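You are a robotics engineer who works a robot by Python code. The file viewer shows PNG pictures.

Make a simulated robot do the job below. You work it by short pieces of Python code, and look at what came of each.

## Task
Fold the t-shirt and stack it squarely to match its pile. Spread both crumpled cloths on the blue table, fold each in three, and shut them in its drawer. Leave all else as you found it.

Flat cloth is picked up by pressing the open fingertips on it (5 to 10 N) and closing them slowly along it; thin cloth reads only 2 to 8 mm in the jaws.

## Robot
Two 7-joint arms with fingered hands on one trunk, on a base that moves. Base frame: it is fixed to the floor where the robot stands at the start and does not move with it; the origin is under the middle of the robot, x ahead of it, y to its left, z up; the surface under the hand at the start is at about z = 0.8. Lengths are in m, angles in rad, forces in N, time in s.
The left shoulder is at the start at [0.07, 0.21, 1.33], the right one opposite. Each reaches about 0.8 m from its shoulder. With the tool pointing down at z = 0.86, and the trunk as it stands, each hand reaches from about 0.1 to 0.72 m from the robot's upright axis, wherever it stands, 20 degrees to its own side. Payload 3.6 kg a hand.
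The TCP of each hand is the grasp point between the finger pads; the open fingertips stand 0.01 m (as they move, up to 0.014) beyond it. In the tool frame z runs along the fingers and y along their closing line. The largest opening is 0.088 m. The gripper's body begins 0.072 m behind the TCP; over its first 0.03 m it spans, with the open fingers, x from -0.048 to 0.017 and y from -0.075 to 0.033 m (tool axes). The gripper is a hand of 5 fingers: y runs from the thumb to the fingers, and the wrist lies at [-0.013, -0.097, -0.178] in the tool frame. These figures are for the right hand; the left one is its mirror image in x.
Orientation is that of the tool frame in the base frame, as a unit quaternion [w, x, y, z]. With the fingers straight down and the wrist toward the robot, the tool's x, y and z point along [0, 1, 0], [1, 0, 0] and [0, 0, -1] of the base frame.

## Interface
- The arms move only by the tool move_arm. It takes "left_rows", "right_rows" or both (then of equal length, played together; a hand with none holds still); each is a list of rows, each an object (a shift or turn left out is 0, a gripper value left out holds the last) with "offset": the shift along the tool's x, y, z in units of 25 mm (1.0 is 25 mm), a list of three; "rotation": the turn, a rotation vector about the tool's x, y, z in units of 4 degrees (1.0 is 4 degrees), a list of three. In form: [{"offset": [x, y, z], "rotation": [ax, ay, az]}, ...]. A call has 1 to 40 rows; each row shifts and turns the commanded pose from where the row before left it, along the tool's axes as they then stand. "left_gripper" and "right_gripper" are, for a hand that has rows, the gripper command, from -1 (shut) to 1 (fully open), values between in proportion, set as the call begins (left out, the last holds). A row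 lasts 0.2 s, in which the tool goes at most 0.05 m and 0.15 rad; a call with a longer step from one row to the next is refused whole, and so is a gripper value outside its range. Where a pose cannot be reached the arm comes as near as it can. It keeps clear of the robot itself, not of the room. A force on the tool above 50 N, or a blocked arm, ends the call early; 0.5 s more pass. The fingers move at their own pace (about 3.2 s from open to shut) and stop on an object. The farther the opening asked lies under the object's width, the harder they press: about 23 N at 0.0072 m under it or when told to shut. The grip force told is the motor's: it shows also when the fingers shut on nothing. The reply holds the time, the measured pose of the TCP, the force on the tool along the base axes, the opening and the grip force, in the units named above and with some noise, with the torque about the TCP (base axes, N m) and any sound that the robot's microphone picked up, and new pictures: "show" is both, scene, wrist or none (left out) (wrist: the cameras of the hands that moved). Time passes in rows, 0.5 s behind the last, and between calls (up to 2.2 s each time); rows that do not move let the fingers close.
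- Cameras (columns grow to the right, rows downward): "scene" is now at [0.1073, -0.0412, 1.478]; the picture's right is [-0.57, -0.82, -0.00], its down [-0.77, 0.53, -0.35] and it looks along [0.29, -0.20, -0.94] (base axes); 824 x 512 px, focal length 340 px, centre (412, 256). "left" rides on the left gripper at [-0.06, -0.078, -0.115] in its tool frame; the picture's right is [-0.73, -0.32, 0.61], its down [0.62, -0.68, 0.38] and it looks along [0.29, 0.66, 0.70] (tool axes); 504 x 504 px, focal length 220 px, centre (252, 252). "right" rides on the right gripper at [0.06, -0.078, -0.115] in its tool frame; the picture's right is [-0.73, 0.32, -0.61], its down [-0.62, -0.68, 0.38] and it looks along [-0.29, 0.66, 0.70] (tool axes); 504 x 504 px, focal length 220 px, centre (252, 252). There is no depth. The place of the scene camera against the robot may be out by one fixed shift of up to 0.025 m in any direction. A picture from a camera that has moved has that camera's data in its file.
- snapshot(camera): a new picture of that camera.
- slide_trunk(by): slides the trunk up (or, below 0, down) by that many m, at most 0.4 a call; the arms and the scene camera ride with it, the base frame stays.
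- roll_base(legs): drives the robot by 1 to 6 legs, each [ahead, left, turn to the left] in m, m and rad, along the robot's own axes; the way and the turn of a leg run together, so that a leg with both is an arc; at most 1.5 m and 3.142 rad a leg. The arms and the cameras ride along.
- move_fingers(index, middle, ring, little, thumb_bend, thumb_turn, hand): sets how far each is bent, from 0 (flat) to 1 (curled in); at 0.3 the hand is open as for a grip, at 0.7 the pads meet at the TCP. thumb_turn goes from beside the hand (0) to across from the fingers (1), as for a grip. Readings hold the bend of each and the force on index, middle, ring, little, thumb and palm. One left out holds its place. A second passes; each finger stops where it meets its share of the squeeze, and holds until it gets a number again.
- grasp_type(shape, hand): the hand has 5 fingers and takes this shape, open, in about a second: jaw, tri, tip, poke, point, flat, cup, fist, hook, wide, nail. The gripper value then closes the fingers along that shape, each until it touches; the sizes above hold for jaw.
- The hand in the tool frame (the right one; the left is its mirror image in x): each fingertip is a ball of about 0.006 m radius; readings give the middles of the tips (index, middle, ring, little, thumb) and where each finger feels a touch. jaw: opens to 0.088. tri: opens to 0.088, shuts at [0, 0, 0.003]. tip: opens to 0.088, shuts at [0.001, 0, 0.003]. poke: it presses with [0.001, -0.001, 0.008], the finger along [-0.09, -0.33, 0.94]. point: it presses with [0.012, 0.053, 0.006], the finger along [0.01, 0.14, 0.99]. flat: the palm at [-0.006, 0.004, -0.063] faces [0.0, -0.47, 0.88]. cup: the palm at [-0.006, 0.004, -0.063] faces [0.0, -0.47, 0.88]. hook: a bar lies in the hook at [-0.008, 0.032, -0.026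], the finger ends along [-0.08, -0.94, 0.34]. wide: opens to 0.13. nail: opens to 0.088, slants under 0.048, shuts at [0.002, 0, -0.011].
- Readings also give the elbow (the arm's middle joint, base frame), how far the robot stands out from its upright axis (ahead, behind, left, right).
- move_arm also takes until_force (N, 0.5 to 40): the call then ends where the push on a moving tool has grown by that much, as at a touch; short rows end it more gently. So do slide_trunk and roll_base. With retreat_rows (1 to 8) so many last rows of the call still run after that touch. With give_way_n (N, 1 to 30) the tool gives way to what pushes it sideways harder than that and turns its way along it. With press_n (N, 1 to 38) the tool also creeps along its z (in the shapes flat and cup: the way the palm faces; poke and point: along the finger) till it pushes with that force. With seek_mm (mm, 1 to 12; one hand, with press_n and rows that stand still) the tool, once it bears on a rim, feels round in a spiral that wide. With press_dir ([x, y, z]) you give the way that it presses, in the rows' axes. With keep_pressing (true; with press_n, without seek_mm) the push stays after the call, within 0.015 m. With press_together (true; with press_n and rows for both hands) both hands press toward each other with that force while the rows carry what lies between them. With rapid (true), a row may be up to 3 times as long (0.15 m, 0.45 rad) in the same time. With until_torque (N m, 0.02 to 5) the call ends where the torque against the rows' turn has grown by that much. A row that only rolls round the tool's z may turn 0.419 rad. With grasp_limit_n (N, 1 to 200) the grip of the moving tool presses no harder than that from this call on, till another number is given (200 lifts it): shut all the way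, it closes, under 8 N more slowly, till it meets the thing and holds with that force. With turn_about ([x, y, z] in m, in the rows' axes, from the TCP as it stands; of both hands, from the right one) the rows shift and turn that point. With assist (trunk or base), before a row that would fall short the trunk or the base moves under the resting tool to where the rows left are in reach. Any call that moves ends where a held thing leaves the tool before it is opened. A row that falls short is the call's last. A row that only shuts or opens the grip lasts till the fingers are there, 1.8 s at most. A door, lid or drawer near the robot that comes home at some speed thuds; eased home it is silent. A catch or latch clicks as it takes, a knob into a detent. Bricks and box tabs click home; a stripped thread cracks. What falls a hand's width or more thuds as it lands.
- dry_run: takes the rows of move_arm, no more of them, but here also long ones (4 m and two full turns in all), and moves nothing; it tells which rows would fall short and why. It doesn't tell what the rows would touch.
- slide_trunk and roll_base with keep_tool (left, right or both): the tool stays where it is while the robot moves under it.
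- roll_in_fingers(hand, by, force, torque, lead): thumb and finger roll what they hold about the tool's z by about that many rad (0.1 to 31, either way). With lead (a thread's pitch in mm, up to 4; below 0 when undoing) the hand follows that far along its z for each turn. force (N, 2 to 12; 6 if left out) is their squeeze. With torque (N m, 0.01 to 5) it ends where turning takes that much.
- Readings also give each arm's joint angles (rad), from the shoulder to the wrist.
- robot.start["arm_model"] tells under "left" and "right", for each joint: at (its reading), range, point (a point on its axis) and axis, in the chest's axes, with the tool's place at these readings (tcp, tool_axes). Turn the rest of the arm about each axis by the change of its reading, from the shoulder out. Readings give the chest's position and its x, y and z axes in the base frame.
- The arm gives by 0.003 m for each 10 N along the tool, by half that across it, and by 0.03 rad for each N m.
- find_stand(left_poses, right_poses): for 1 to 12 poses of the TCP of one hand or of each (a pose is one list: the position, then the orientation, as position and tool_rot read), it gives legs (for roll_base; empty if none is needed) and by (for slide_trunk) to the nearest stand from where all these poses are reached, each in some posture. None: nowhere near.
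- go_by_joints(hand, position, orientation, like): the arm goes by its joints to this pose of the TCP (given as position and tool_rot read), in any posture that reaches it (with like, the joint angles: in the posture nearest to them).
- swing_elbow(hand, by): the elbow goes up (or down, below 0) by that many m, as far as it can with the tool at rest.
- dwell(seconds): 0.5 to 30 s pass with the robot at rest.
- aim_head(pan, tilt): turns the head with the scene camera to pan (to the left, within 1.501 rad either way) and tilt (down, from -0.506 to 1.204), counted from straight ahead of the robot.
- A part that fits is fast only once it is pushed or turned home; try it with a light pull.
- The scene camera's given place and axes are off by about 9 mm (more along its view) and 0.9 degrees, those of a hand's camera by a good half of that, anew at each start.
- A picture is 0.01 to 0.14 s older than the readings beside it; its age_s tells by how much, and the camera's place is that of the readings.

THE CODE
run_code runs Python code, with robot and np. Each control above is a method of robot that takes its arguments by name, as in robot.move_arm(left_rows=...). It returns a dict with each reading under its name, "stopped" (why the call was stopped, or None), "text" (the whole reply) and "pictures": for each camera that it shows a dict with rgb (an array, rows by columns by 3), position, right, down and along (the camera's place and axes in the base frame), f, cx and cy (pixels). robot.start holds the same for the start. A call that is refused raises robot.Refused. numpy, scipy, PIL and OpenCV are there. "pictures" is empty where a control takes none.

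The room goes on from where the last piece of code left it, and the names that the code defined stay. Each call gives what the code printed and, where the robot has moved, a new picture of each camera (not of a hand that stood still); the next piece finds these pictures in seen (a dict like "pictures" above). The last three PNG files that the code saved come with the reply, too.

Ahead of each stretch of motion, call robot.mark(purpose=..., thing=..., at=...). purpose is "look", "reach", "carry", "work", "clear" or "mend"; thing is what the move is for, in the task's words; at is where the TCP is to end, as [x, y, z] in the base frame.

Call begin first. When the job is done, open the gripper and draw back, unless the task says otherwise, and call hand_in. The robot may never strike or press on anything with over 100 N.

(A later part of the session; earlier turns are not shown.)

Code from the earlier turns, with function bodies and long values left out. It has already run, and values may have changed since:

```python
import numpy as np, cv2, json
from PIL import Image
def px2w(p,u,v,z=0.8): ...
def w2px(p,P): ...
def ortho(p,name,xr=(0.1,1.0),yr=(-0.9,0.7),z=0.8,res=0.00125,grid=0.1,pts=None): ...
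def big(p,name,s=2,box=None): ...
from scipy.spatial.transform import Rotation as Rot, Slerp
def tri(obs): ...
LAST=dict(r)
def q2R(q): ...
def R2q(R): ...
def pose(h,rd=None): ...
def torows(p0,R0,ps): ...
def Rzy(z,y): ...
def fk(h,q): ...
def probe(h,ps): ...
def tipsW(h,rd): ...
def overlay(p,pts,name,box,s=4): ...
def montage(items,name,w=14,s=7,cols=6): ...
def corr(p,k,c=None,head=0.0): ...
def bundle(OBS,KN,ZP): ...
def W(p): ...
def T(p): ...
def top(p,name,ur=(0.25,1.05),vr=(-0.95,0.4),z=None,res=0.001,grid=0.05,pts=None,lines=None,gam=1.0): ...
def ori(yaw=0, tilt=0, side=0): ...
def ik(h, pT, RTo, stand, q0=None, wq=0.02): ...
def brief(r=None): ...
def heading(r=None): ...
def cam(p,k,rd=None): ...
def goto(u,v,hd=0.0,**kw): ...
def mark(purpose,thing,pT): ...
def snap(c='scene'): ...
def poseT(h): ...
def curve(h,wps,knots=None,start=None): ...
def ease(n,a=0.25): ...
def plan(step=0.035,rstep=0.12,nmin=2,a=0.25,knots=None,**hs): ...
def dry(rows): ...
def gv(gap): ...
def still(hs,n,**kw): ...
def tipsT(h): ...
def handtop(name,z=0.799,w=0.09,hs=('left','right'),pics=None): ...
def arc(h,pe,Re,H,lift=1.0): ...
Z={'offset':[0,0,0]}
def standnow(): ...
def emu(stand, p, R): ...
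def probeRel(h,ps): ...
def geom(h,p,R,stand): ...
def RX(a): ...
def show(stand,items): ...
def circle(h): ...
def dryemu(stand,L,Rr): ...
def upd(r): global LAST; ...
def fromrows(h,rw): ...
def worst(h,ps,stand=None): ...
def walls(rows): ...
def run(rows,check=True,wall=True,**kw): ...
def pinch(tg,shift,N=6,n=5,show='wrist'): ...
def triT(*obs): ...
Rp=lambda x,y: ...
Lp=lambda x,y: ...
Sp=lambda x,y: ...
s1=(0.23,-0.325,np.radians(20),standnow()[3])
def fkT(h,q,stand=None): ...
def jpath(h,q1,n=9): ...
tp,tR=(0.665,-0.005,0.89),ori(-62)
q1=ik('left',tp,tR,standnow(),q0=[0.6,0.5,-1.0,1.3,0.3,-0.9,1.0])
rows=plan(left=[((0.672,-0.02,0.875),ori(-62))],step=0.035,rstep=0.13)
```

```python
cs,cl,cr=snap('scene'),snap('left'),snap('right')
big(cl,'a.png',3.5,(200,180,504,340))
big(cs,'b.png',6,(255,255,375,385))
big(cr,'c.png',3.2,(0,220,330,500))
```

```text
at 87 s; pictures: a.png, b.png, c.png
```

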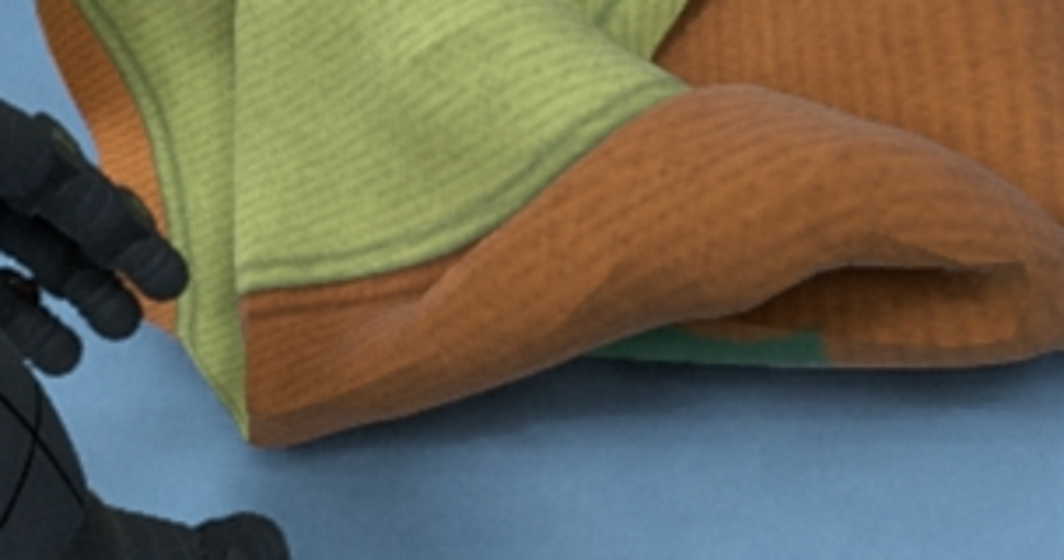

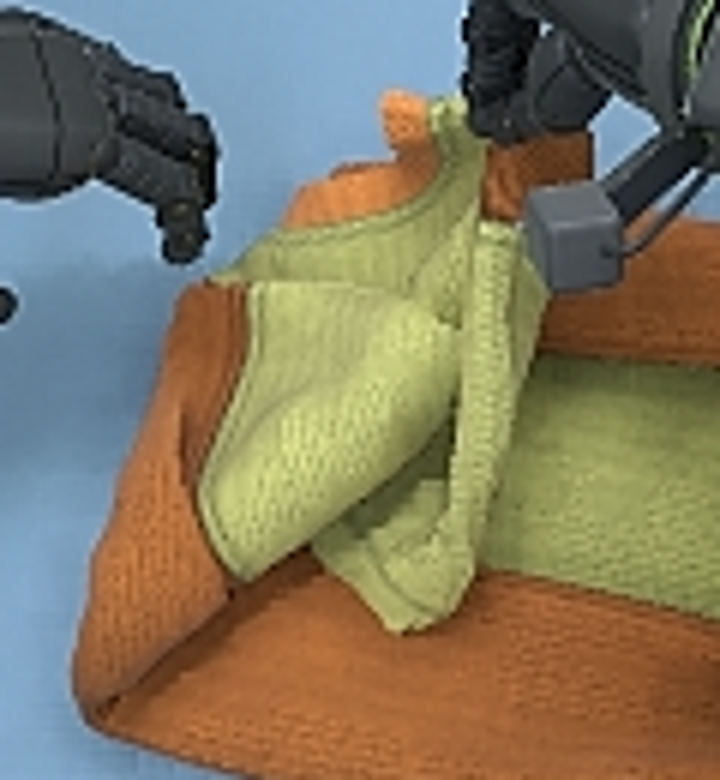

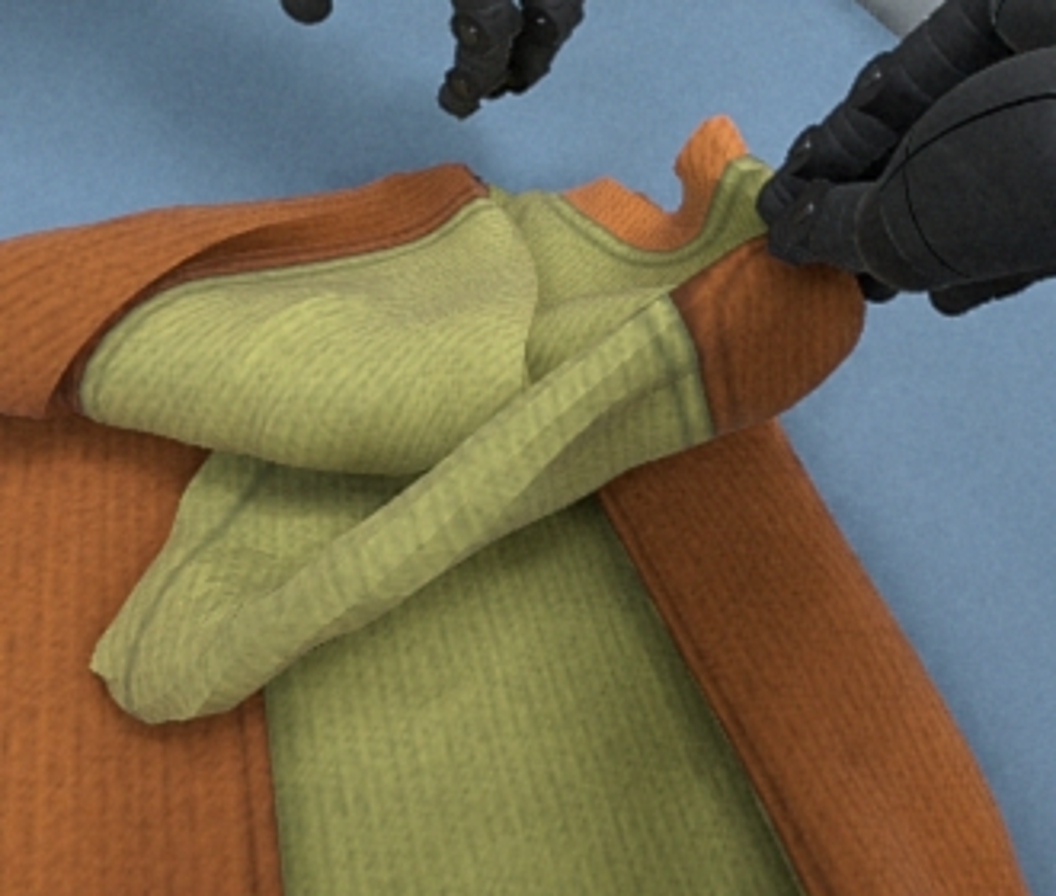

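```python
Rp=lambda x,y:(cr,x/3.2,220+y/3.2);Lp=lambda x,y:(cl,200+x/3.5,180+y/3.5);Sp=lambda x,y:(cs,255+x/6,255+y/6)
print('corner',triT(Rp(458,165),Lp(250,443),Sp(195,282)))
print('seam end',triT(Rp(487,197),Lp(243,293),Sp(248,285)))
print('collar tip base',triT(Lp(178,335),Sp(285,225),Rp(555,197)))
for o in [(600,357),(820,366),(1000,362)]: print('loop edge',T(px2w(*Lp(*o),0.805)).round(3))
for o in [(420,408),(560,360)]: print('side edge',T(px2w(*Lp(*o),0.82)).round(3),T(px2w(*Lp(*o),0.83)).round(3))
print(tipsT('left').round(3))
top(cs,'a.png',ur=(0.5,0.8),vr=(-0.36,0.08),z=0.82,res=0.0005,grid=0.02)
```

```text
corner (array([ 0.698, -0.029,  0.818]), [[1.9, 0.8], [-2.2, -1.0], [-1.4, 1.5]])
seam end (array([ 0.69 , -0.059,  0.836]), [[-1.3, 0.1], [-3.2, 0.8], [0.6, 0.9]])
collar tip base (array([ 0.72 , -0.059,  0.822]), [[-1.7, 0.0], [-0.4, 1.4], [1.4, -0.1]])
loop edge [ 0.619 -0.042  0.805]
loop edge [ 0.584 -0.035  0.805]
loop edge [ 0.562 -0.032  0.805]
side edge [ 0.652 -0.031  0.82 ] [ 0.648 -0.028  0.83 ]
side edge [ 0.623 -0.037  0.82 ] [ 0.621 -0.034  0.83 ]
[[ 0.681 -0.047  0.873]
 [ 0.694 -0.041  0.871]
 [ 0.707 -0.034  0.876]
 [ 0.719 -0.03   0.887]
 [ 0.659  0.006  0.874]]
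at 87 s; pictures: a.png
```

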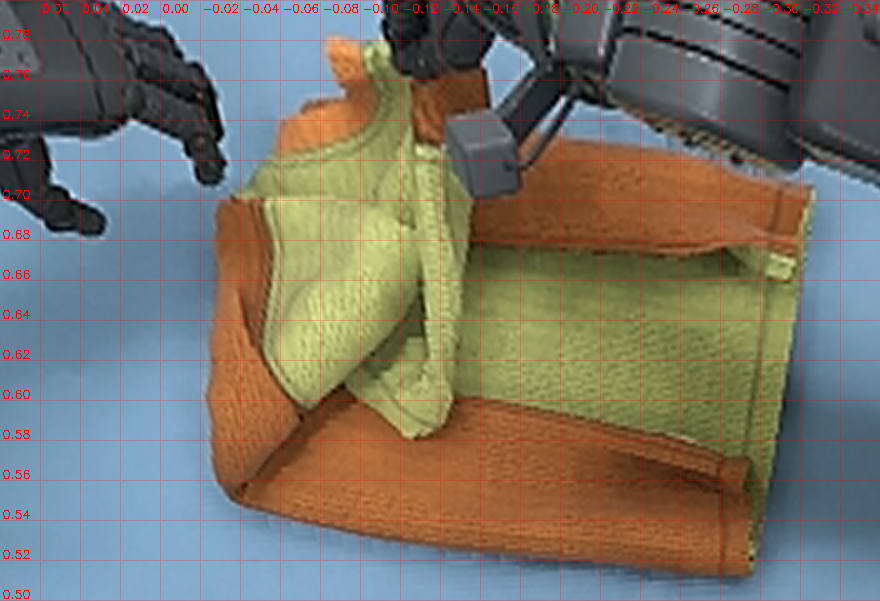

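```python
rows=plan(left=[((0.684,-0.035,0.83),ori(-75))],step=0.015,rstep=0.1)
r=run(rows,left_gripper=gv(0.027),show='wrist');A=r['pictures']
r=pinch({'left':(0.684,-0.035,0.812)},{'left':0.0},N=5)
print(r['left_fingertips'],r['left_bend'])
Image.fromarray(np.hstack([A['left']['rgb'],r['pictures']['left']['rgb']])).save('a.png')
big(snap('right'),'c.png',3.2,(0,200,330,480))
```

```text
dry n=5: every row is in reach
   left {'elbow': (-0.16, 0.13), 'v': (np.float64(-0.098), np.float64(0.131)), 'umax': np.float64(0.746), 'bodyz': np.float64(0.91)}
t=88.4 stopped=None
 left T=[ 0.6844 -0.0354  0.8308] z=[-0.  0. -1.] y=[ 0.26 -0.96 -0.  ] F=[-0.2, 0.4, -0.4] gap=0.0266 gf=0.1 ff=[0.1, 0.0, 0.1, 0.1, 0.0, 0.0] elbowT=[0.39 0.07 1.1 ] q=[0.796, 0.412, -1.037, 0.967, 1.567, -1.134, -1.44]
 right T=[ 0.7051 -0.1569  0.9255] z=[-0.01  0.45 -0.9 ] y=[0.84 0.49 0.24] F=[0.0, 0.6, 0.4] gap=0.0000 gf=22.9 ff=[0.1, 0.1, 0.0, 0.0, 0.0, 0.1] elbowT=[ 0.53 -0.57  1.04] q=[0.401, 0.476, -0.892, 1.829, 0.211, -0.808, 0.965]
 chestT=[ 0.23  -0.322  1.298] head=0.349 odo=[0.2496, -0.3051, 0.434]
 EXTRA: left joints allow a turn about the tool's z of: [0.524, -2.443] | stops so far: 2
dry n=5: every row is in reach
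   left {'elbow': (-0.12, 0.08), 'v': (np.float64(-0.098), np.float64(0.122)), 'umax': np.float64(0.746), 'bodyz': np.float64(0.892)}
t=90.1 stopped=None
 left T=[ 0.6849 -0.0359  0.8145] z=[ 0. -0. -1.] y=[ 0.26 -0.96  0.  ] F=[-0.4, 1.3, 7.7] gap=0.0270 gf=0.1 ff=[0.1, 0.0, 0.0, 0.0, 0.0, 0.1] elbowT=[0.4  0.05 1.1 ] q=[0.787, 0.37, -1.025, 0.874, 1.574, -1.124, -1.508]
 right T=[ 0.7048 -0.1571  0.9256] z=[-0.01  0.45 -0.9 ] y=[0.84 0.49 0.24] F=[0.0, 0.7, 0.4] gap=0.0000 gf=22.7 ff=[0.0, 0.0, 0.0, 0.0, 0.1, 0.1] elbowT=[ 0.53 -0.57  1.04] q=[0.401, 0.475, -0.892, 1.827, 0.213, -0.806, 0.965]
 chestT=[ 0.229 -0.323  1.298] head=0.349 odo=[0.2496, -0.3051, 0.434]
 EXTRA: left joints allow a turn about the tool's z of: [0.349, -2.443] | stops so far: 2
   left {'elbow': (-0.11, 0.08), 'v': (np.float64(-0.099), np.float64(0.122)), 'umax': np.float64(0.747), 'bodyz': np.float64(0.894)}
t=93.4 stopped=None
 left T=[ 0.6849 -0.0359  0.8138] z=[ 0.  0. -1.] y=[ 0.26 -0.96 -0.  ] F=[-1.1, -0.1, 5.1] gap=0.0000 gf=10.4 ff=[0.0, 0.0, 0.0, 0.0, 0.0, 0.1] elbowT=[0.4  0.05 1.1 ] q=[0.787, 0.368, -1.026, 0.876, 1.569, -1.122, -1.504]
 right T=[ 0.705  -0.157   0.9257] z=[-0.01  0.45 -0.9 ] y=[0.84 0.49 0.24] F=[0.0, 0.7, 0.3] gap=0.0000 gf=23.4 ff=[0.0, 0.0, 0.1, 0.0, 0.0, 0.0] elbowT=[ 0.53 -0.57  1.04] q=[0.401, 0.475, -0.892, 1.827, 0.213, -0.806, 0.965]
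 chestT=[ 0.229 -0.323  1.298] head=0.349 odo=[0.2496, -0.3051, 0.434]
 EXTRA: left joints allow a turn about the tool's z of: [0.349, -2.443] | stops so far: 2
[[-0.0034, 0.0056, 0.004], [0.01, 0.0015, 0.0028], [0.023, -0.0011, 0.0006], [0.0363, 0.0001, -0.0104], [0.0031, -0.005, 0.004]] [0.68, 0.72, 0.72, 0.72, 0.7, 1.0]
at 93 s; pictures: scene, left, a.png, c.png
```

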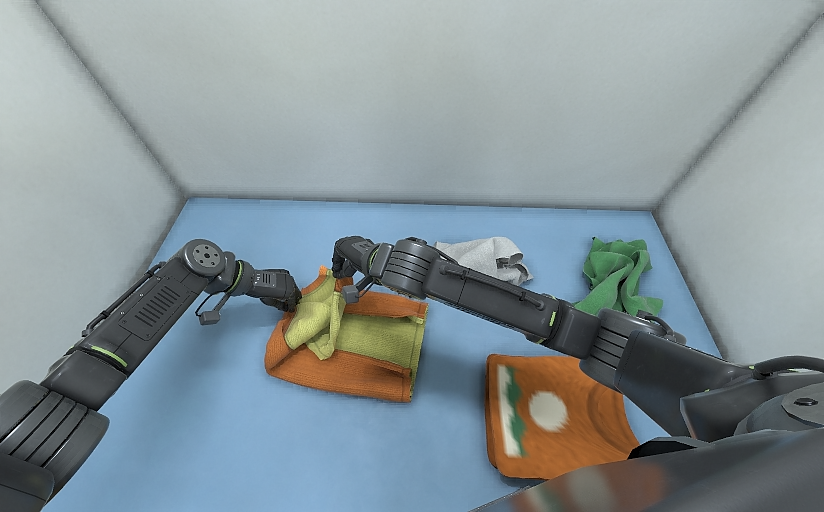

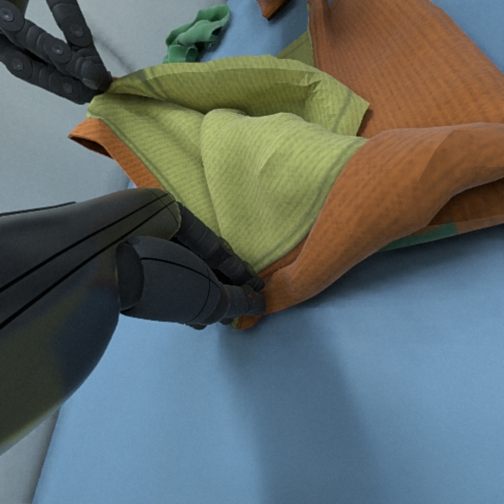

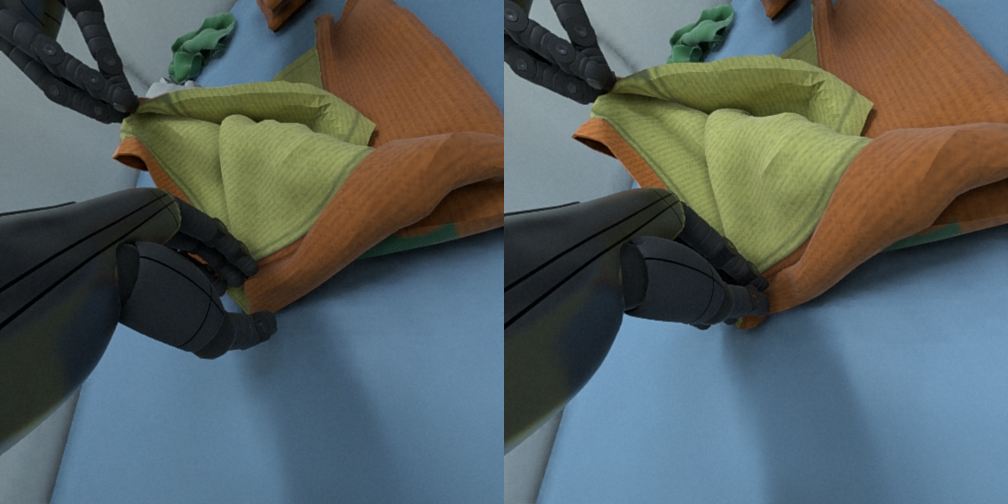

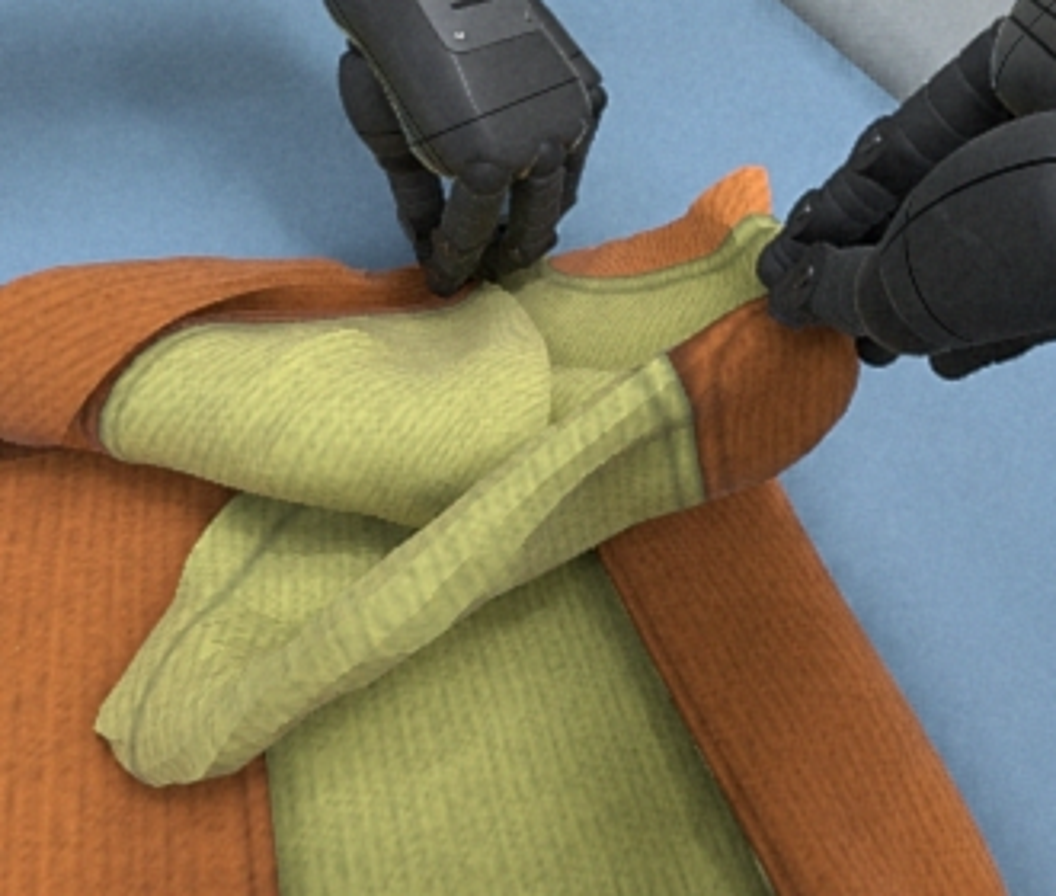

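```python
mark('work','t-shirt cross fold',[0.54,-0.285,0.84])
pr,Rr=poseT('right')
rows=plan(left=[((0.655,-0.04,0.88),ori(-62)),((0.59,-0.075,0.94),ori(-35)),((0.56,-0.125,0.965),RX(8)*ori(-18))],right=[(pr+[0,0.0,0.005],None),(pr+[0,0.01,0.015],None),(pr+[0.002,0.015,0.025],RX(20)*ori(28))],step=0.022,rstep=0.1,knots=[0.3,0.7,1])
r=run(rows)
top(snap(),'a.png',ur=(0.4,0.9),vr=(-0.5,0.15),z=0.805,res=0.0007)
```

```text
dry n=15: every row is in reach
   left {'elbow': (-0.37, 0.18), 'v': (np.float64(-0.199), np.float64(0.12)), 'umax': np.float64(0.746), 'bodyz': np.float64(0.899)}
   right {'elbow': (-0.58, -0.19), 'v': (np.float64(-0.353), np.float64(-0.099)), 'umax': np.float64(0.783), 'bodyz': np.float64(0.98)}
t=97.0 stopped=None
 left T=[ 0.5591 -0.1234  0.9641] z=[ 0.    0.14 -0.99] y=[ 0.95 -0.31 -0.04] F=[-0.1, 0.4, -1.3] gap=0.0000 gf=9.8 ff=[0.0, 0.0, 0.0, 0.0, 0.0, 0.1] elbowT=[0.29 0.12 1.09] q=[0.525, 0.717, -1.073, 2.33, 0.382, -1.401, 0.574]
 right T=[ 0.7069 -0.1416  0.9503] z=[ 0.    0.34 -0.94] y=[0.88 0.44 0.16] F=[-0.4, 0.1, 0.1] gap=0.0000 gf=22.8 ff=[0.0, 0.1, 0.1, 0.1, 0.1, 0.1] elbowT=[ 0.54 -0.53  1.04] q=[0.482, 0.375, -0.895, 1.852, 0.178, -1.093, 0.993]
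 chestT=[ 0.229 -0.322  1.297] head=0.349 odo=[0.2496, -0.3051, 0.434]
 EXTRA: left joints allow a turn about the tool's z of: [2.793, 0.0] | right joints allow a turn about the tool's z of: [0.349, -0.873] | stops so far: 2
at 97 s; pictures: scene, right, left, a.png
```

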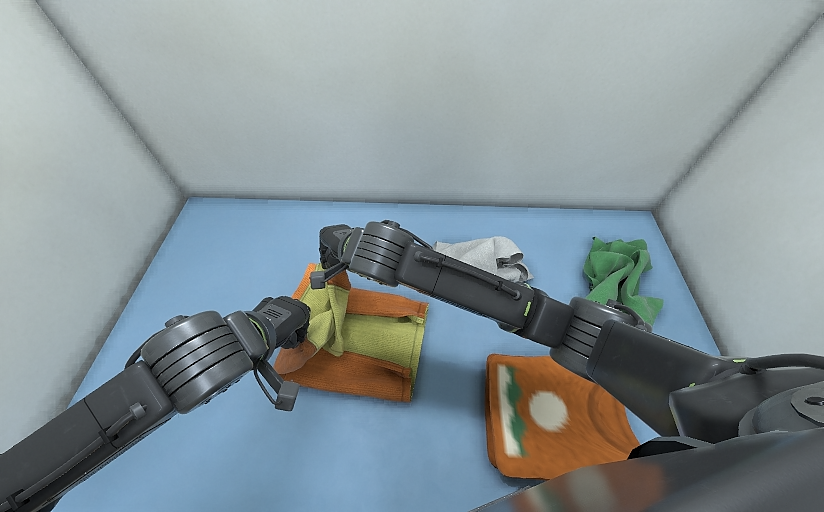

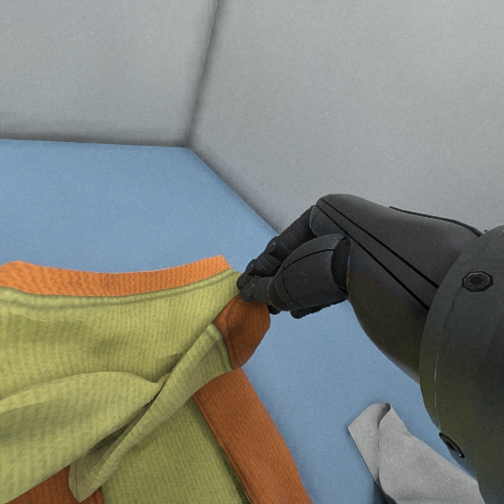

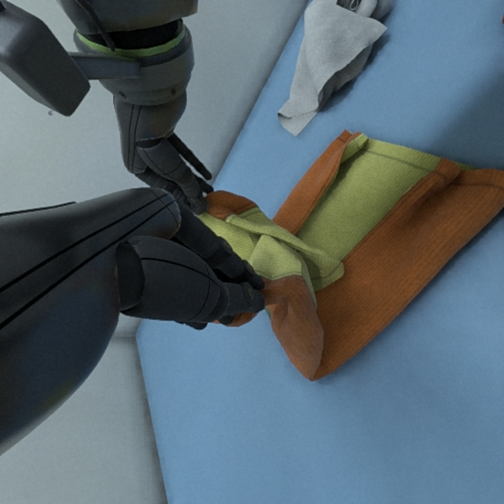

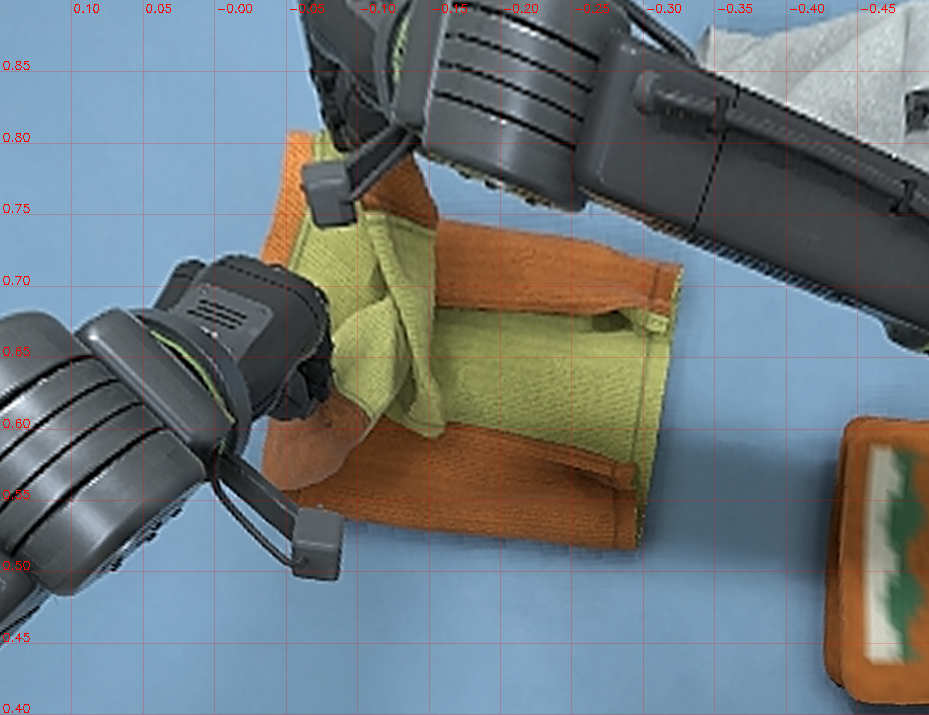

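```python
s=standnow()
for db in (0.06,0.1,0.13):
  for al,yl in [(50,-15),(42,-15),(35,-20),(42,0)]:
    pl,Rl=poseT('left');pr,Rr=poseT('right')
    sh=np.array([0,db,0])
    L=[(np.array((0.55,-0.255,0.90))+sh,RX(al*0.6)*ori(yl)),(np.array((0.542,-0.285,0.842))+sh,RX(al)*ori(yl))]
    R_=[(np.array((0.695,-0.268,0.895))+sh,RX(38)*ori(20)),(np.array((0.687,-0.298,0.84))+sh,RX(52)*ori(12))]
    rows=plan(left=L,right=R_,step=0.02,rstep=0.1,knots=[0.55,1])
    print(db,al,yl,end=' ');dry(rows)
```

```text
0.06 50 -15 dry n=12: left hand would fall short: row 9, 10, 11, 12 (row 9: joint 2, 3, 6 at its end (1 is at the shoulder); short by 0.006 m and 0.035 rad; the last pose is in reach with the trunk moved by 0.05 m; with assist the robot looks for a place from which the rows are in reach)
0.06 42 -15 dry n=12: left hand would fall short: row 11 (row 11: joint 2, 3, 6 at its end (1 is at the shoulder); short by 0.008 m and 0.035 rad; another posture of the arm reaches the last pose; with assist the robot looks for a place from which the rows are in reach)
0.06 35 -20 dry n=12: every row is in reach
0.06 42 0 dry n=12: left hand would fall short: row 8, 9, 10, 11 (row 8: joint 2, 3, 6 at its end (1 is at the shoulder); short by 0.006 m and 0.017 rad; the last pose is in reach with the trunk moved by 0.05 m; with assist the robot looks for a place from which the rows are in reach)
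0.1 50 -15 dry n=10: left hand would fall short: row 8, 9, 10 (row 8: joint 3, 6 at its end (1 is at the shoulder); short by 0.019 m and 0.105 rad; another posture of the arm reaches the last pose; with assist the robot looks for a place from which the rows are in reach)
0.1 42 -15 dry n=10: left hand would fall short: row 9 (row 9: joint 3, 6 at its end (1 is at the shoulder); short by 0.013 m and 0.052 rad; another posture of the arm reaches the last pose; with assist the robot looks for a place from which the rows are in reach)
0.1 35 -20 dry n=10: every row is in reach
0.1 42 0 dry n=11: left hand would fall short: row 7, 8, 9, 10 (row 7: joint 3, 6 at its end (1 is at the shoulder); short by 0.014 m and 0.07 rad; another posture of the arm reaches the last pose; with assist the robot looks for a place from which the rows are in reach)
0.13 50 -15 dry n=10: left hand would fall short: row 7, 8, 9 (row 7: joint 3, 6 at its end (1 is at the shoulder); short by 0.007 m and 0.035 rad; another posture of the arm reaches the last pose; with assist the robot looks for a place from which the rows are in reach)
0.13 42 -15 dry n=10: left hand would fall short: row 8, 9 (row 8: joint 3, 6 at its end (1 is at the shoulder); short by 0.006 m and 0.035 rad; another posture of the arm reaches the last pose; with assist the robot looks for a place from which the rows are in reach)
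0.13 35 -20 dry n=10: every row is in reach
0.13 42 0 dry n=11: left hand would fall short: row 7, 8, 9, 10 (row 7: joint 3, 6 at its end (1 is at the shoulder); short by 0.016 m and 0.087 rad; another posture of the arm reaches the last pose; with assist the robot looks for a place from which the rows are in reach)
at 97 s; pictures: scene
```

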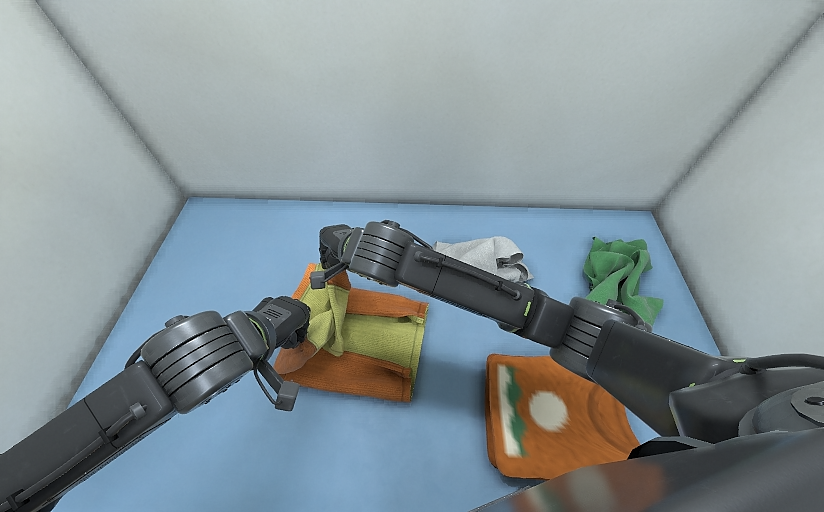

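```python
def emurows(stand,**hs):
    rows={}
    for h,ps in hs.items():
        p0,R0=poseT(h);rows[h+'_rows']=torows(p0,R0,[emu(stand,p,R) for p,R in ps])
    return rows
def lay(al,yl,ar=52):
    L=[((0.55,-0.245,0.91),RX(al*0.6)*ori(yl)),((0.542,-0.285,0.842),RX(al)*ori(yl))]
    R_=[((0.695,-0.26,0.903),RX(38)*ori(20)),((0.687,-0.298,0.84),RX(ar)*ori(12))]
    return L,R_
def dense(h,wps,knots,n=12): 
    f=curve(h,wps,knots);return [poseT(h)]+[f(x) for x in np.linspace(0,1,n+1)[1:]]
for stand in [standnow(),(0.16,-0.38,np.radians(20),1.297),(0.14,-0.4,np.radians(10),1.297),(0.18,-0.42,np.radians(30),1.297)]:
  for al,yl in [(50,-15),(42,-15),(30,-20)]:
    L,R_=lay(al,yl)
    print(np.round(stand,2),al,yl,end=' ');d=robot.dry_run(**emurows(stand,left=dense('left',L,[0.55,1]),right=dense('right',R_,[0.55,1])));print(d['text'].split('\n')[0][:130])
```

```text
[ 0.23 -0.32  0.35  1.3 ] 50 -15 left hand would fall short: row 9, 10, 11, 12, 13 (row 9: joint 2, 6 at its end (1 is at the shoulder); short by 0.004 m and 0.017
[ 0.23 -0.32  0.35  1.3 ] 42 -15 left hand would fall short: row 11, 12, 13 (row 11: joint 2, 6 at its end (1 is at the shoulder); short by 0.016 m and 0.052 rad; 
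[ 0.23 -0.32  0.35  1.3 ] 30 -20 every row is in reach
[ 0.16 -0.38  0.35  1.3 ] 50 -15 left hand would fall short: row 13 (row 13: joint 2, 6 at its end (1 is at the shoulder); short by 0.014 m and 0.07 rad; the last 
[ 0.16 -0.38  0.35  1.3 ] 42 -15 every row is in reach
[ 0.16 -0.38  0.35  1.3 ] 30 -20 every row is in reach
[ 0.14 -0.4   0.17  1.3 ] 50 -15 left hand would fall short: row 13 (row 13: joint 3, 6 at its end (1 is at the shoulder); short by 0.006 m and 0.035 rad; the last
[ 0.14 -0.4   0.17  1.3 ] 42 -15 every row is in reach
[ 0.14 -0.4   0.17  1.3 ] 30 -20 every row is in reach
[ 0.18 -0.42  0.52  1.3 ] 50 -15 left hand would fall short: row 13 (row 13: joint 2, 6 at its end (1 is at the shoulder); short by 0.014 m and 0.07 rad; the last 
[ 0.18 -0.42  0.52  1.3 ] 42 -15 every row is in reach
[ 0.18 -0.42  0.52  1.3 ] 30 -20 every row is in reach
at 97 s; pictures: scene
```

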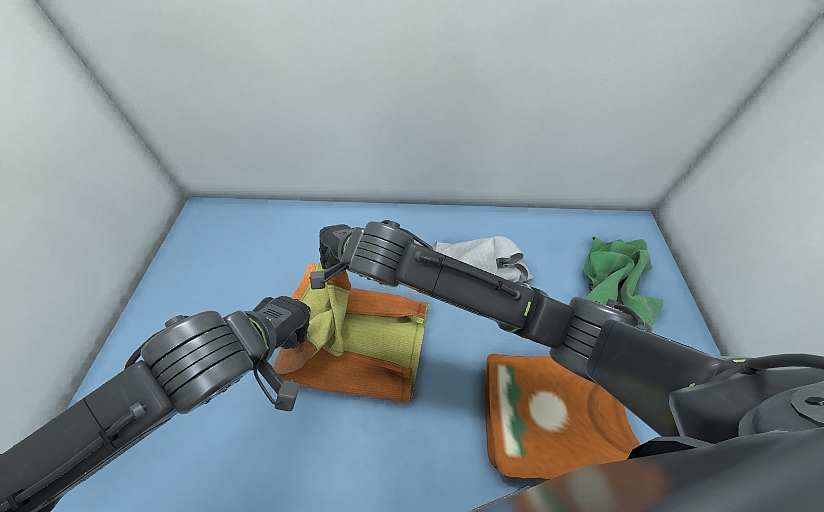

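```python
s1=(0.145,-0.40,np.radians(10),standnow()[3])
for h in ('left','right'): print(geom(h,*poseT(h),s1))
r=goto(*s1[:3],keep_tool='both');brief()
for al in (44,40,35):
    L,R_=lay(al,-15)
    rows=plan(left=L,right=R_,step=0.02,rstep=0.1,knots=[0.55,1])
    if dry(rows): break
r=run(rows)
top(snap(),'a.png',ur=(0.4,0.9),vr=(-0.5,0.15),z=0.815,res=0.0007)
```

```text
(np.float64(0.3391661381820284), 17, (-0.38, 0.1))
(np.float64(0.545184982036597), 26, (-0.52, -0.32))
t=100.3 stopped=None
 left T=[ 0.5573 -0.1242  0.9637] z=[ 0.    0.14 -0.99] y=[ 0.95 -0.31 -0.04] F=[-0.1, -0.1, -1.1] gap=0.0000 gf=9.8 ff=[0.0, 0.1, 0.0, 0.0, 0.1, 0.0] elbowT=[0.24 0.08 1.15] q=[0.518, 1.0, -0.883, 2.164, 0.616, -1.141, 0.496]
 right T=[ 0.7056 -0.1415  0.9503] z=[-0.    0.34 -0.94] y=[0.88 0.44 0.16] F=[0.3, -0.1, 0.8] gap=0.0000 gf=23.0 ff=[0.0, 0.1, 0.0, 0.1, 0.1, 0.0] elbowT=[ 0.47 -0.51  1.1 ] q=[0.806, -0.082, -0.993, 1.107, 0.319, -0.841, 0.799]
 chestT=[ 0.15  -0.399  1.298] head=0.177 odo=[0.1796, -0.3851, 0.255]
 EXTRA: stops so far: 2
dry n=17: every row is in reach
dry n=17: every row is in reach
   left {'elbow': (-0.47, 0.1), 'v': (np.float64(-0.442), np.float64(-0.054)), 'umax': np.float64(0.629), 'bodyz': np.float64(0.873)}
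   right {'elbow': (-0.67, -0.32), 'v': (np.float64(-0.519), np.float64(-0.104)), 'umax': np.float64(0.781), 'bodyz': np.float64(0.864)}
t=104.3 stopped=None
 left T=[ 0.5419 -0.2866  0.8422] z=[ 0.    0.7  -0.72] y=[ 0.97 -0.19 -0.18] F=[0.7, 1.9, -1.8] gap=0.0000 gf=10.3 ff=[0.1, 0.0, 0.0, 0.1, 0.0, 0.0] elbowT=[ 0.48 -0.21  1.23] q=[1.422, -0.206, -2.529, 1.639, 0.82, -1.421, 1.616]
 right T=[ 0.6873 -0.2997  0.8396] z=[ 0.    0.79 -0.62] y=[0.98 0.12 0.16] F=[1.0, 0.5, 1.9] gap=0.0000 gf=23.2 ff=[0.1, 0.0, 0.1, 0.0, 0.1, 0.0] elbowT=[ 0.41 -0.66  1.04] q=[0.436, 0.361, -0.967, 1.234, 0.6, -0.096, 0.979]
 chestT=[ 0.151 -0.401  1.297] head=0.177 odo=[0.1796, -0.3851, 0.255]
 EXTRA: left joints allow a turn about the tool's z of: [1.745, 0.0] | right joints allow a turn about the tool's z of: [1.222, -1.047] | stops so far: 2
at 105 s; pictures: scene, right, left, a.png
```

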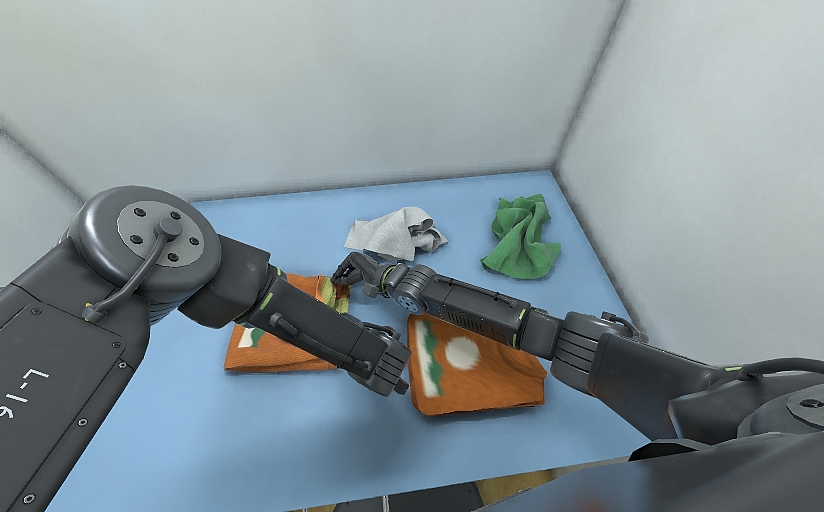

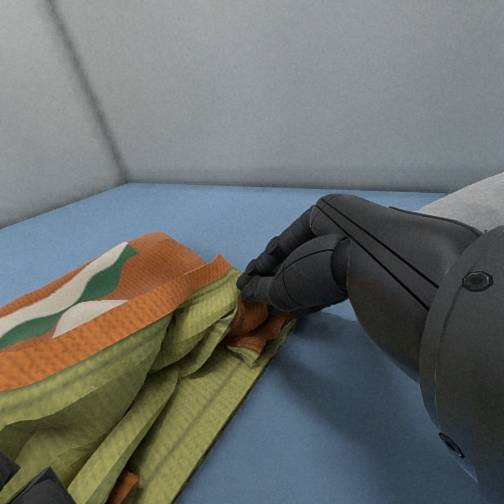

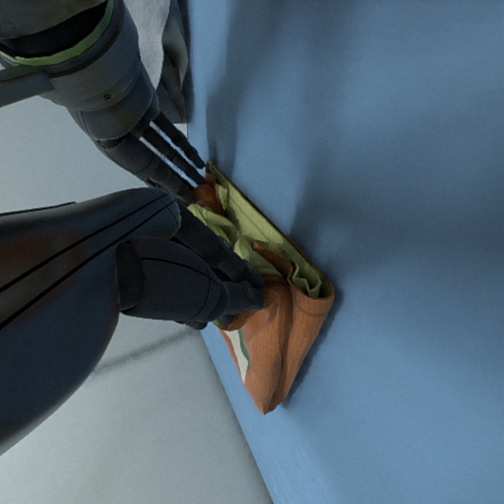

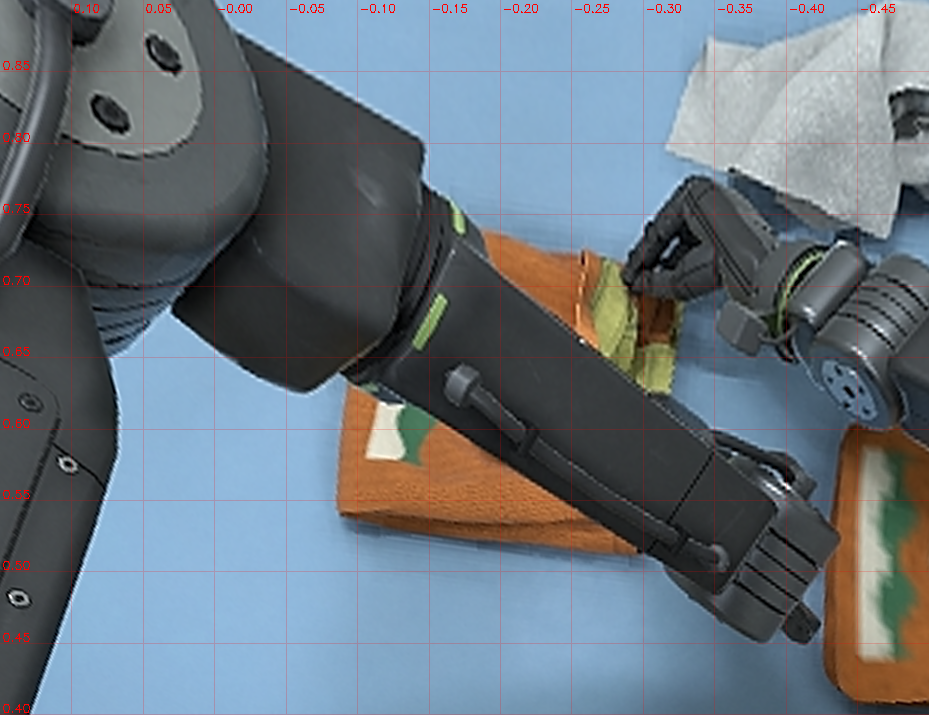

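```python
mark('clear','t-shirt shoulders',[0.54,-0.32,0.90])
pl,Rl=poseT('left');pr,Rr=poseT('right')
for al in (38,32,25):
    rows=plan(left=[(pl+[-0.002,-0.032,0.006],RX(al)*ori(-15)),(pl+[0,-0.04,0.06],RX(10)*ori(-20))],right=[(pr+[0,-0.04,0.007],RX(48)*ori(12)),(pr+[-0.005,-0.06,0.065],RX(20)*ori(15))],step=0.016,rstep=0.11,knots=[0.45,1])
    for k in rows: rows[k]=[Z]*3+rows[k]
    if dry(rows): break
r=run(rows,left_gripper=gv(0.024),right_gripper=gv(0.024),grasp_limit_n=10)
top(snap(),'a.png',ur=(0.4,0.9),vr=(-0.5,0.15),z=0.815,res=0.0007)
```

```text
dry n=14: every row is in reach
dry n=14: every row is in reach
   left {'elbow': (-0.47, -0.03), 'v': (np.float64(-0.459), np.float64(-0.253)), 'umax': np.float64(0.615), 'bodyz': np.float64(0.873)}
   right {'elbow': (-0.72, -0.33), 'v': (np.float64(-0.554), np.float64(-0.28)), 'umax': np.float64(0.756), 'bodyz': np.float64(0.863)}
t=108.8 stopped=None
 left T=[ 0.5423 -0.3263  0.9021] z=[-0.    0.18 -0.98] y=[ 0.94 -0.34 -0.06] F=[0.1, 0.7, -0.8] gap=0.0238 gf=0.0 ff=[0.1, 0.0, 0.0, 0.0, 0.0, 0.0] elbowT=[ 0.46 -0.06  1.24] q=[1.424, 0.3, -2.175, 2.011, 0.454, -1.173, 1.59]
 right T=[ 0.6826 -0.3588  0.9049] z=[-0.    0.34 -0.94] y=[0.97 0.25 0.09] F=[-0.1, 0.5, 0.3] gap=0.0245 gf=0.2 ff=[0.1, 0.1, 0.0, 0.1, 0.1, 0.0] elbowT=[ 0.42 -0.69  1.06] q=[0.478, 0.49, -0.871, 1.719, 0.333, -0.925, 0.962]
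 chestT=[ 0.151 -0.401  1.297] head=0.177 odo=[0.1796, -0.3851, 0.255]
 EXTRA: left joints allow a turn about the tool's z of: [0.873, -1.396] | right joints allow a turn about the tool's z of: [0.698, -0.698] | stops so far: 2
at 109 s; pictures: scene, right, left, a.png
```

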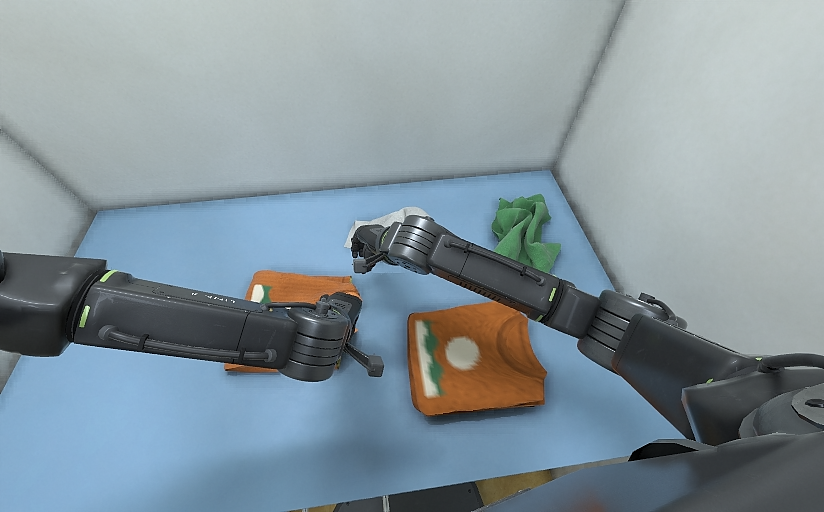

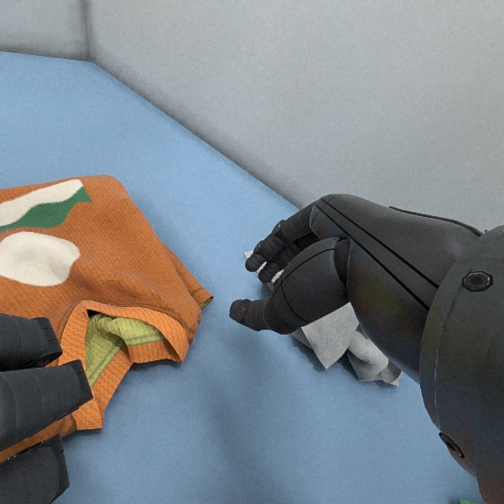

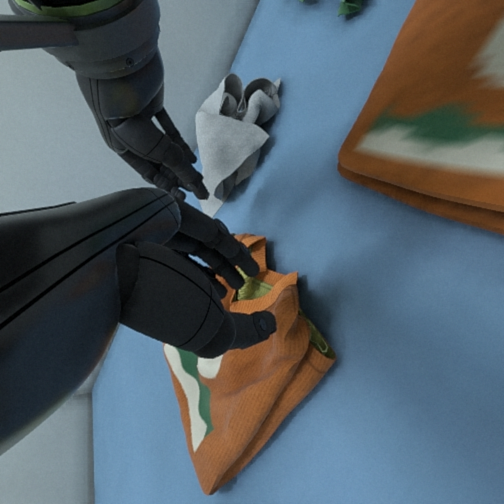

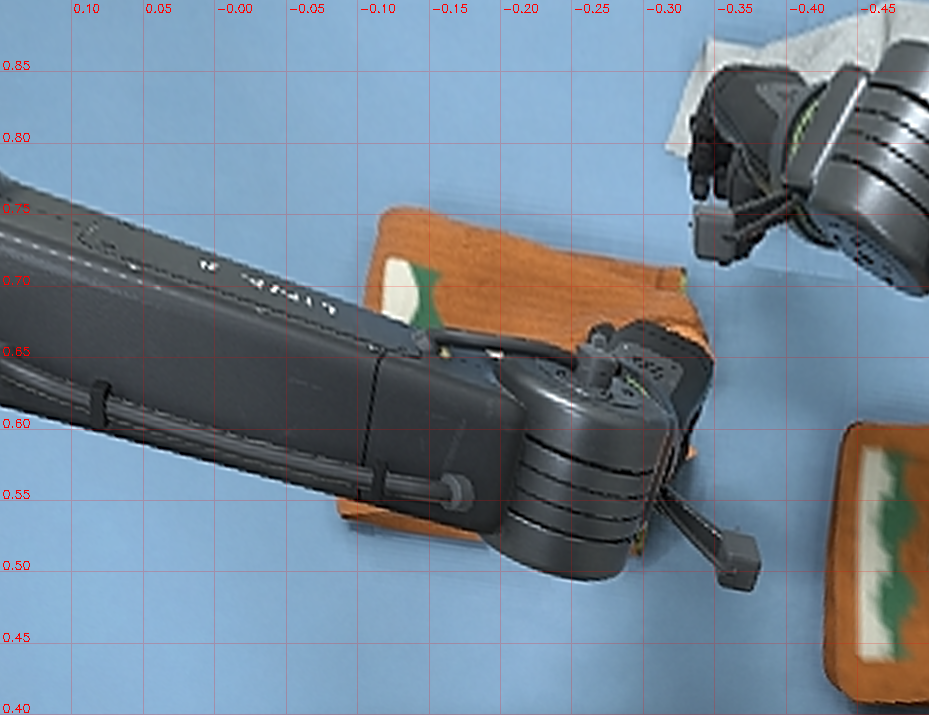

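```python
mark('reach','folded t-shirt',[0.69,-0.29,0.815])
rows=plan(left=[((0.56,-0.07,0.92),ori(-5))],right=[((0.47,-0.40,0.915),ori(45))],step=0.04,rstep=0.13)
r=run(rows)
r=upd(robot.swing_elbow(hand='left',by=-0.17));brief()
PK=snap();PKrd=dict(LAST)
top(PK,'a.png',ur=(0.38,0.8),vr=(-0.72,-0.03),z=0.818,res=0.0005,grid=0.02)
```

```text
dry n=9: every row is in reach
   left {'elbow': (-0.47, 0.11), 'v': (np.float64(-0.389), np.float64(0.011)), 'umax': np.float64(0.624), 'bodyz': np.float64(0.986)}
   right {'elbow': (-0.77, -0.29), 'v': (np.float64(-0.538), np.float64(-0.326)), 'umax': np.float64(0.744), 'bodyz': np.float64(0.974)}
t=111.9 stopped=None
 left T=[ 0.56   -0.0694  0.9192] z=[ 0.01 -0.01 -1.  ] y=[ 1.   -0.08  0.01] F=[-0.8, 0.2, -0.2] gap=0.0238 gf=0.1 ff=[0.0, 0.0, 0.0, 0.0, 0.1, 0.1] elbowT=[0.28 0.11 1.26] q=[1.459, 1.133, -2.143, 2.005, 0.429, -0.625, 1.293]
 right T=[ 0.4695 -0.3999  0.9152] z=[-0.  0. -1.] y=[ 0.71  0.71 -0.  ] F=[0.6, 0.5, 1.1] gap=0.0245 gf=0.0 ff=[0.0, 0.0, 0.1, 0.0, 0.0, 0.0] elbowT=[ 0.37 -0.77  1.07] q=[0.307, 0.75, -1.154, 2.36, 0.152, -1.241, 0.745]
 chestT=[ 0.15  -0.4    1.298] head=0.177 odo=[0.1796, -0.3851, 0.255]
 EXTRA: left joints allow a turn about the tool's z of: [0.349, -2.094] | right joints allow a turn about the tool's z of: [0.175, -4.887] | stops so far: 2
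t=114.1 stopped=None
 left T=[ 0.5595 -0.0695  0.9189] z=[-0.   -0.01 -1.  ] y=[ 1.   -0.08  0.  ] F=[0.0, 0.2, -0.3] gap=0.0238 gf=0.0 ff=[0.1, 0.0, 0.0, 0.0, 0.0, 0.0] elbowT=[0.19 0.06 1.1 ] q=[0.126, 0.899, -0.452, 2.004, 0.613, -1.018, 0.415]
 right T=[ 0.4695 -0.4001  0.9153] z=[-0.  0. -1.] y=[ 0.71  0.71 -0.  ] F=[0.5, 0.6, 1.0] gap=0.0245 gf=0.1 ff=[0.1, 0.0, 0.0, 0.1, 0.0, 0.0] elbowT=[ 0.37 -0.77  1.07] q=[0.309, 0.75, -1.154, 2.361, 0.155, -1.243, 0.744]
 chestT=[ 0.149 -0.4    1.297] head=0.177 odo=[0.1796, -0.3851, 0.255]
 EXTRA: stops so far: 2
at 114 s; pictures: scene, right, left, a.png
```

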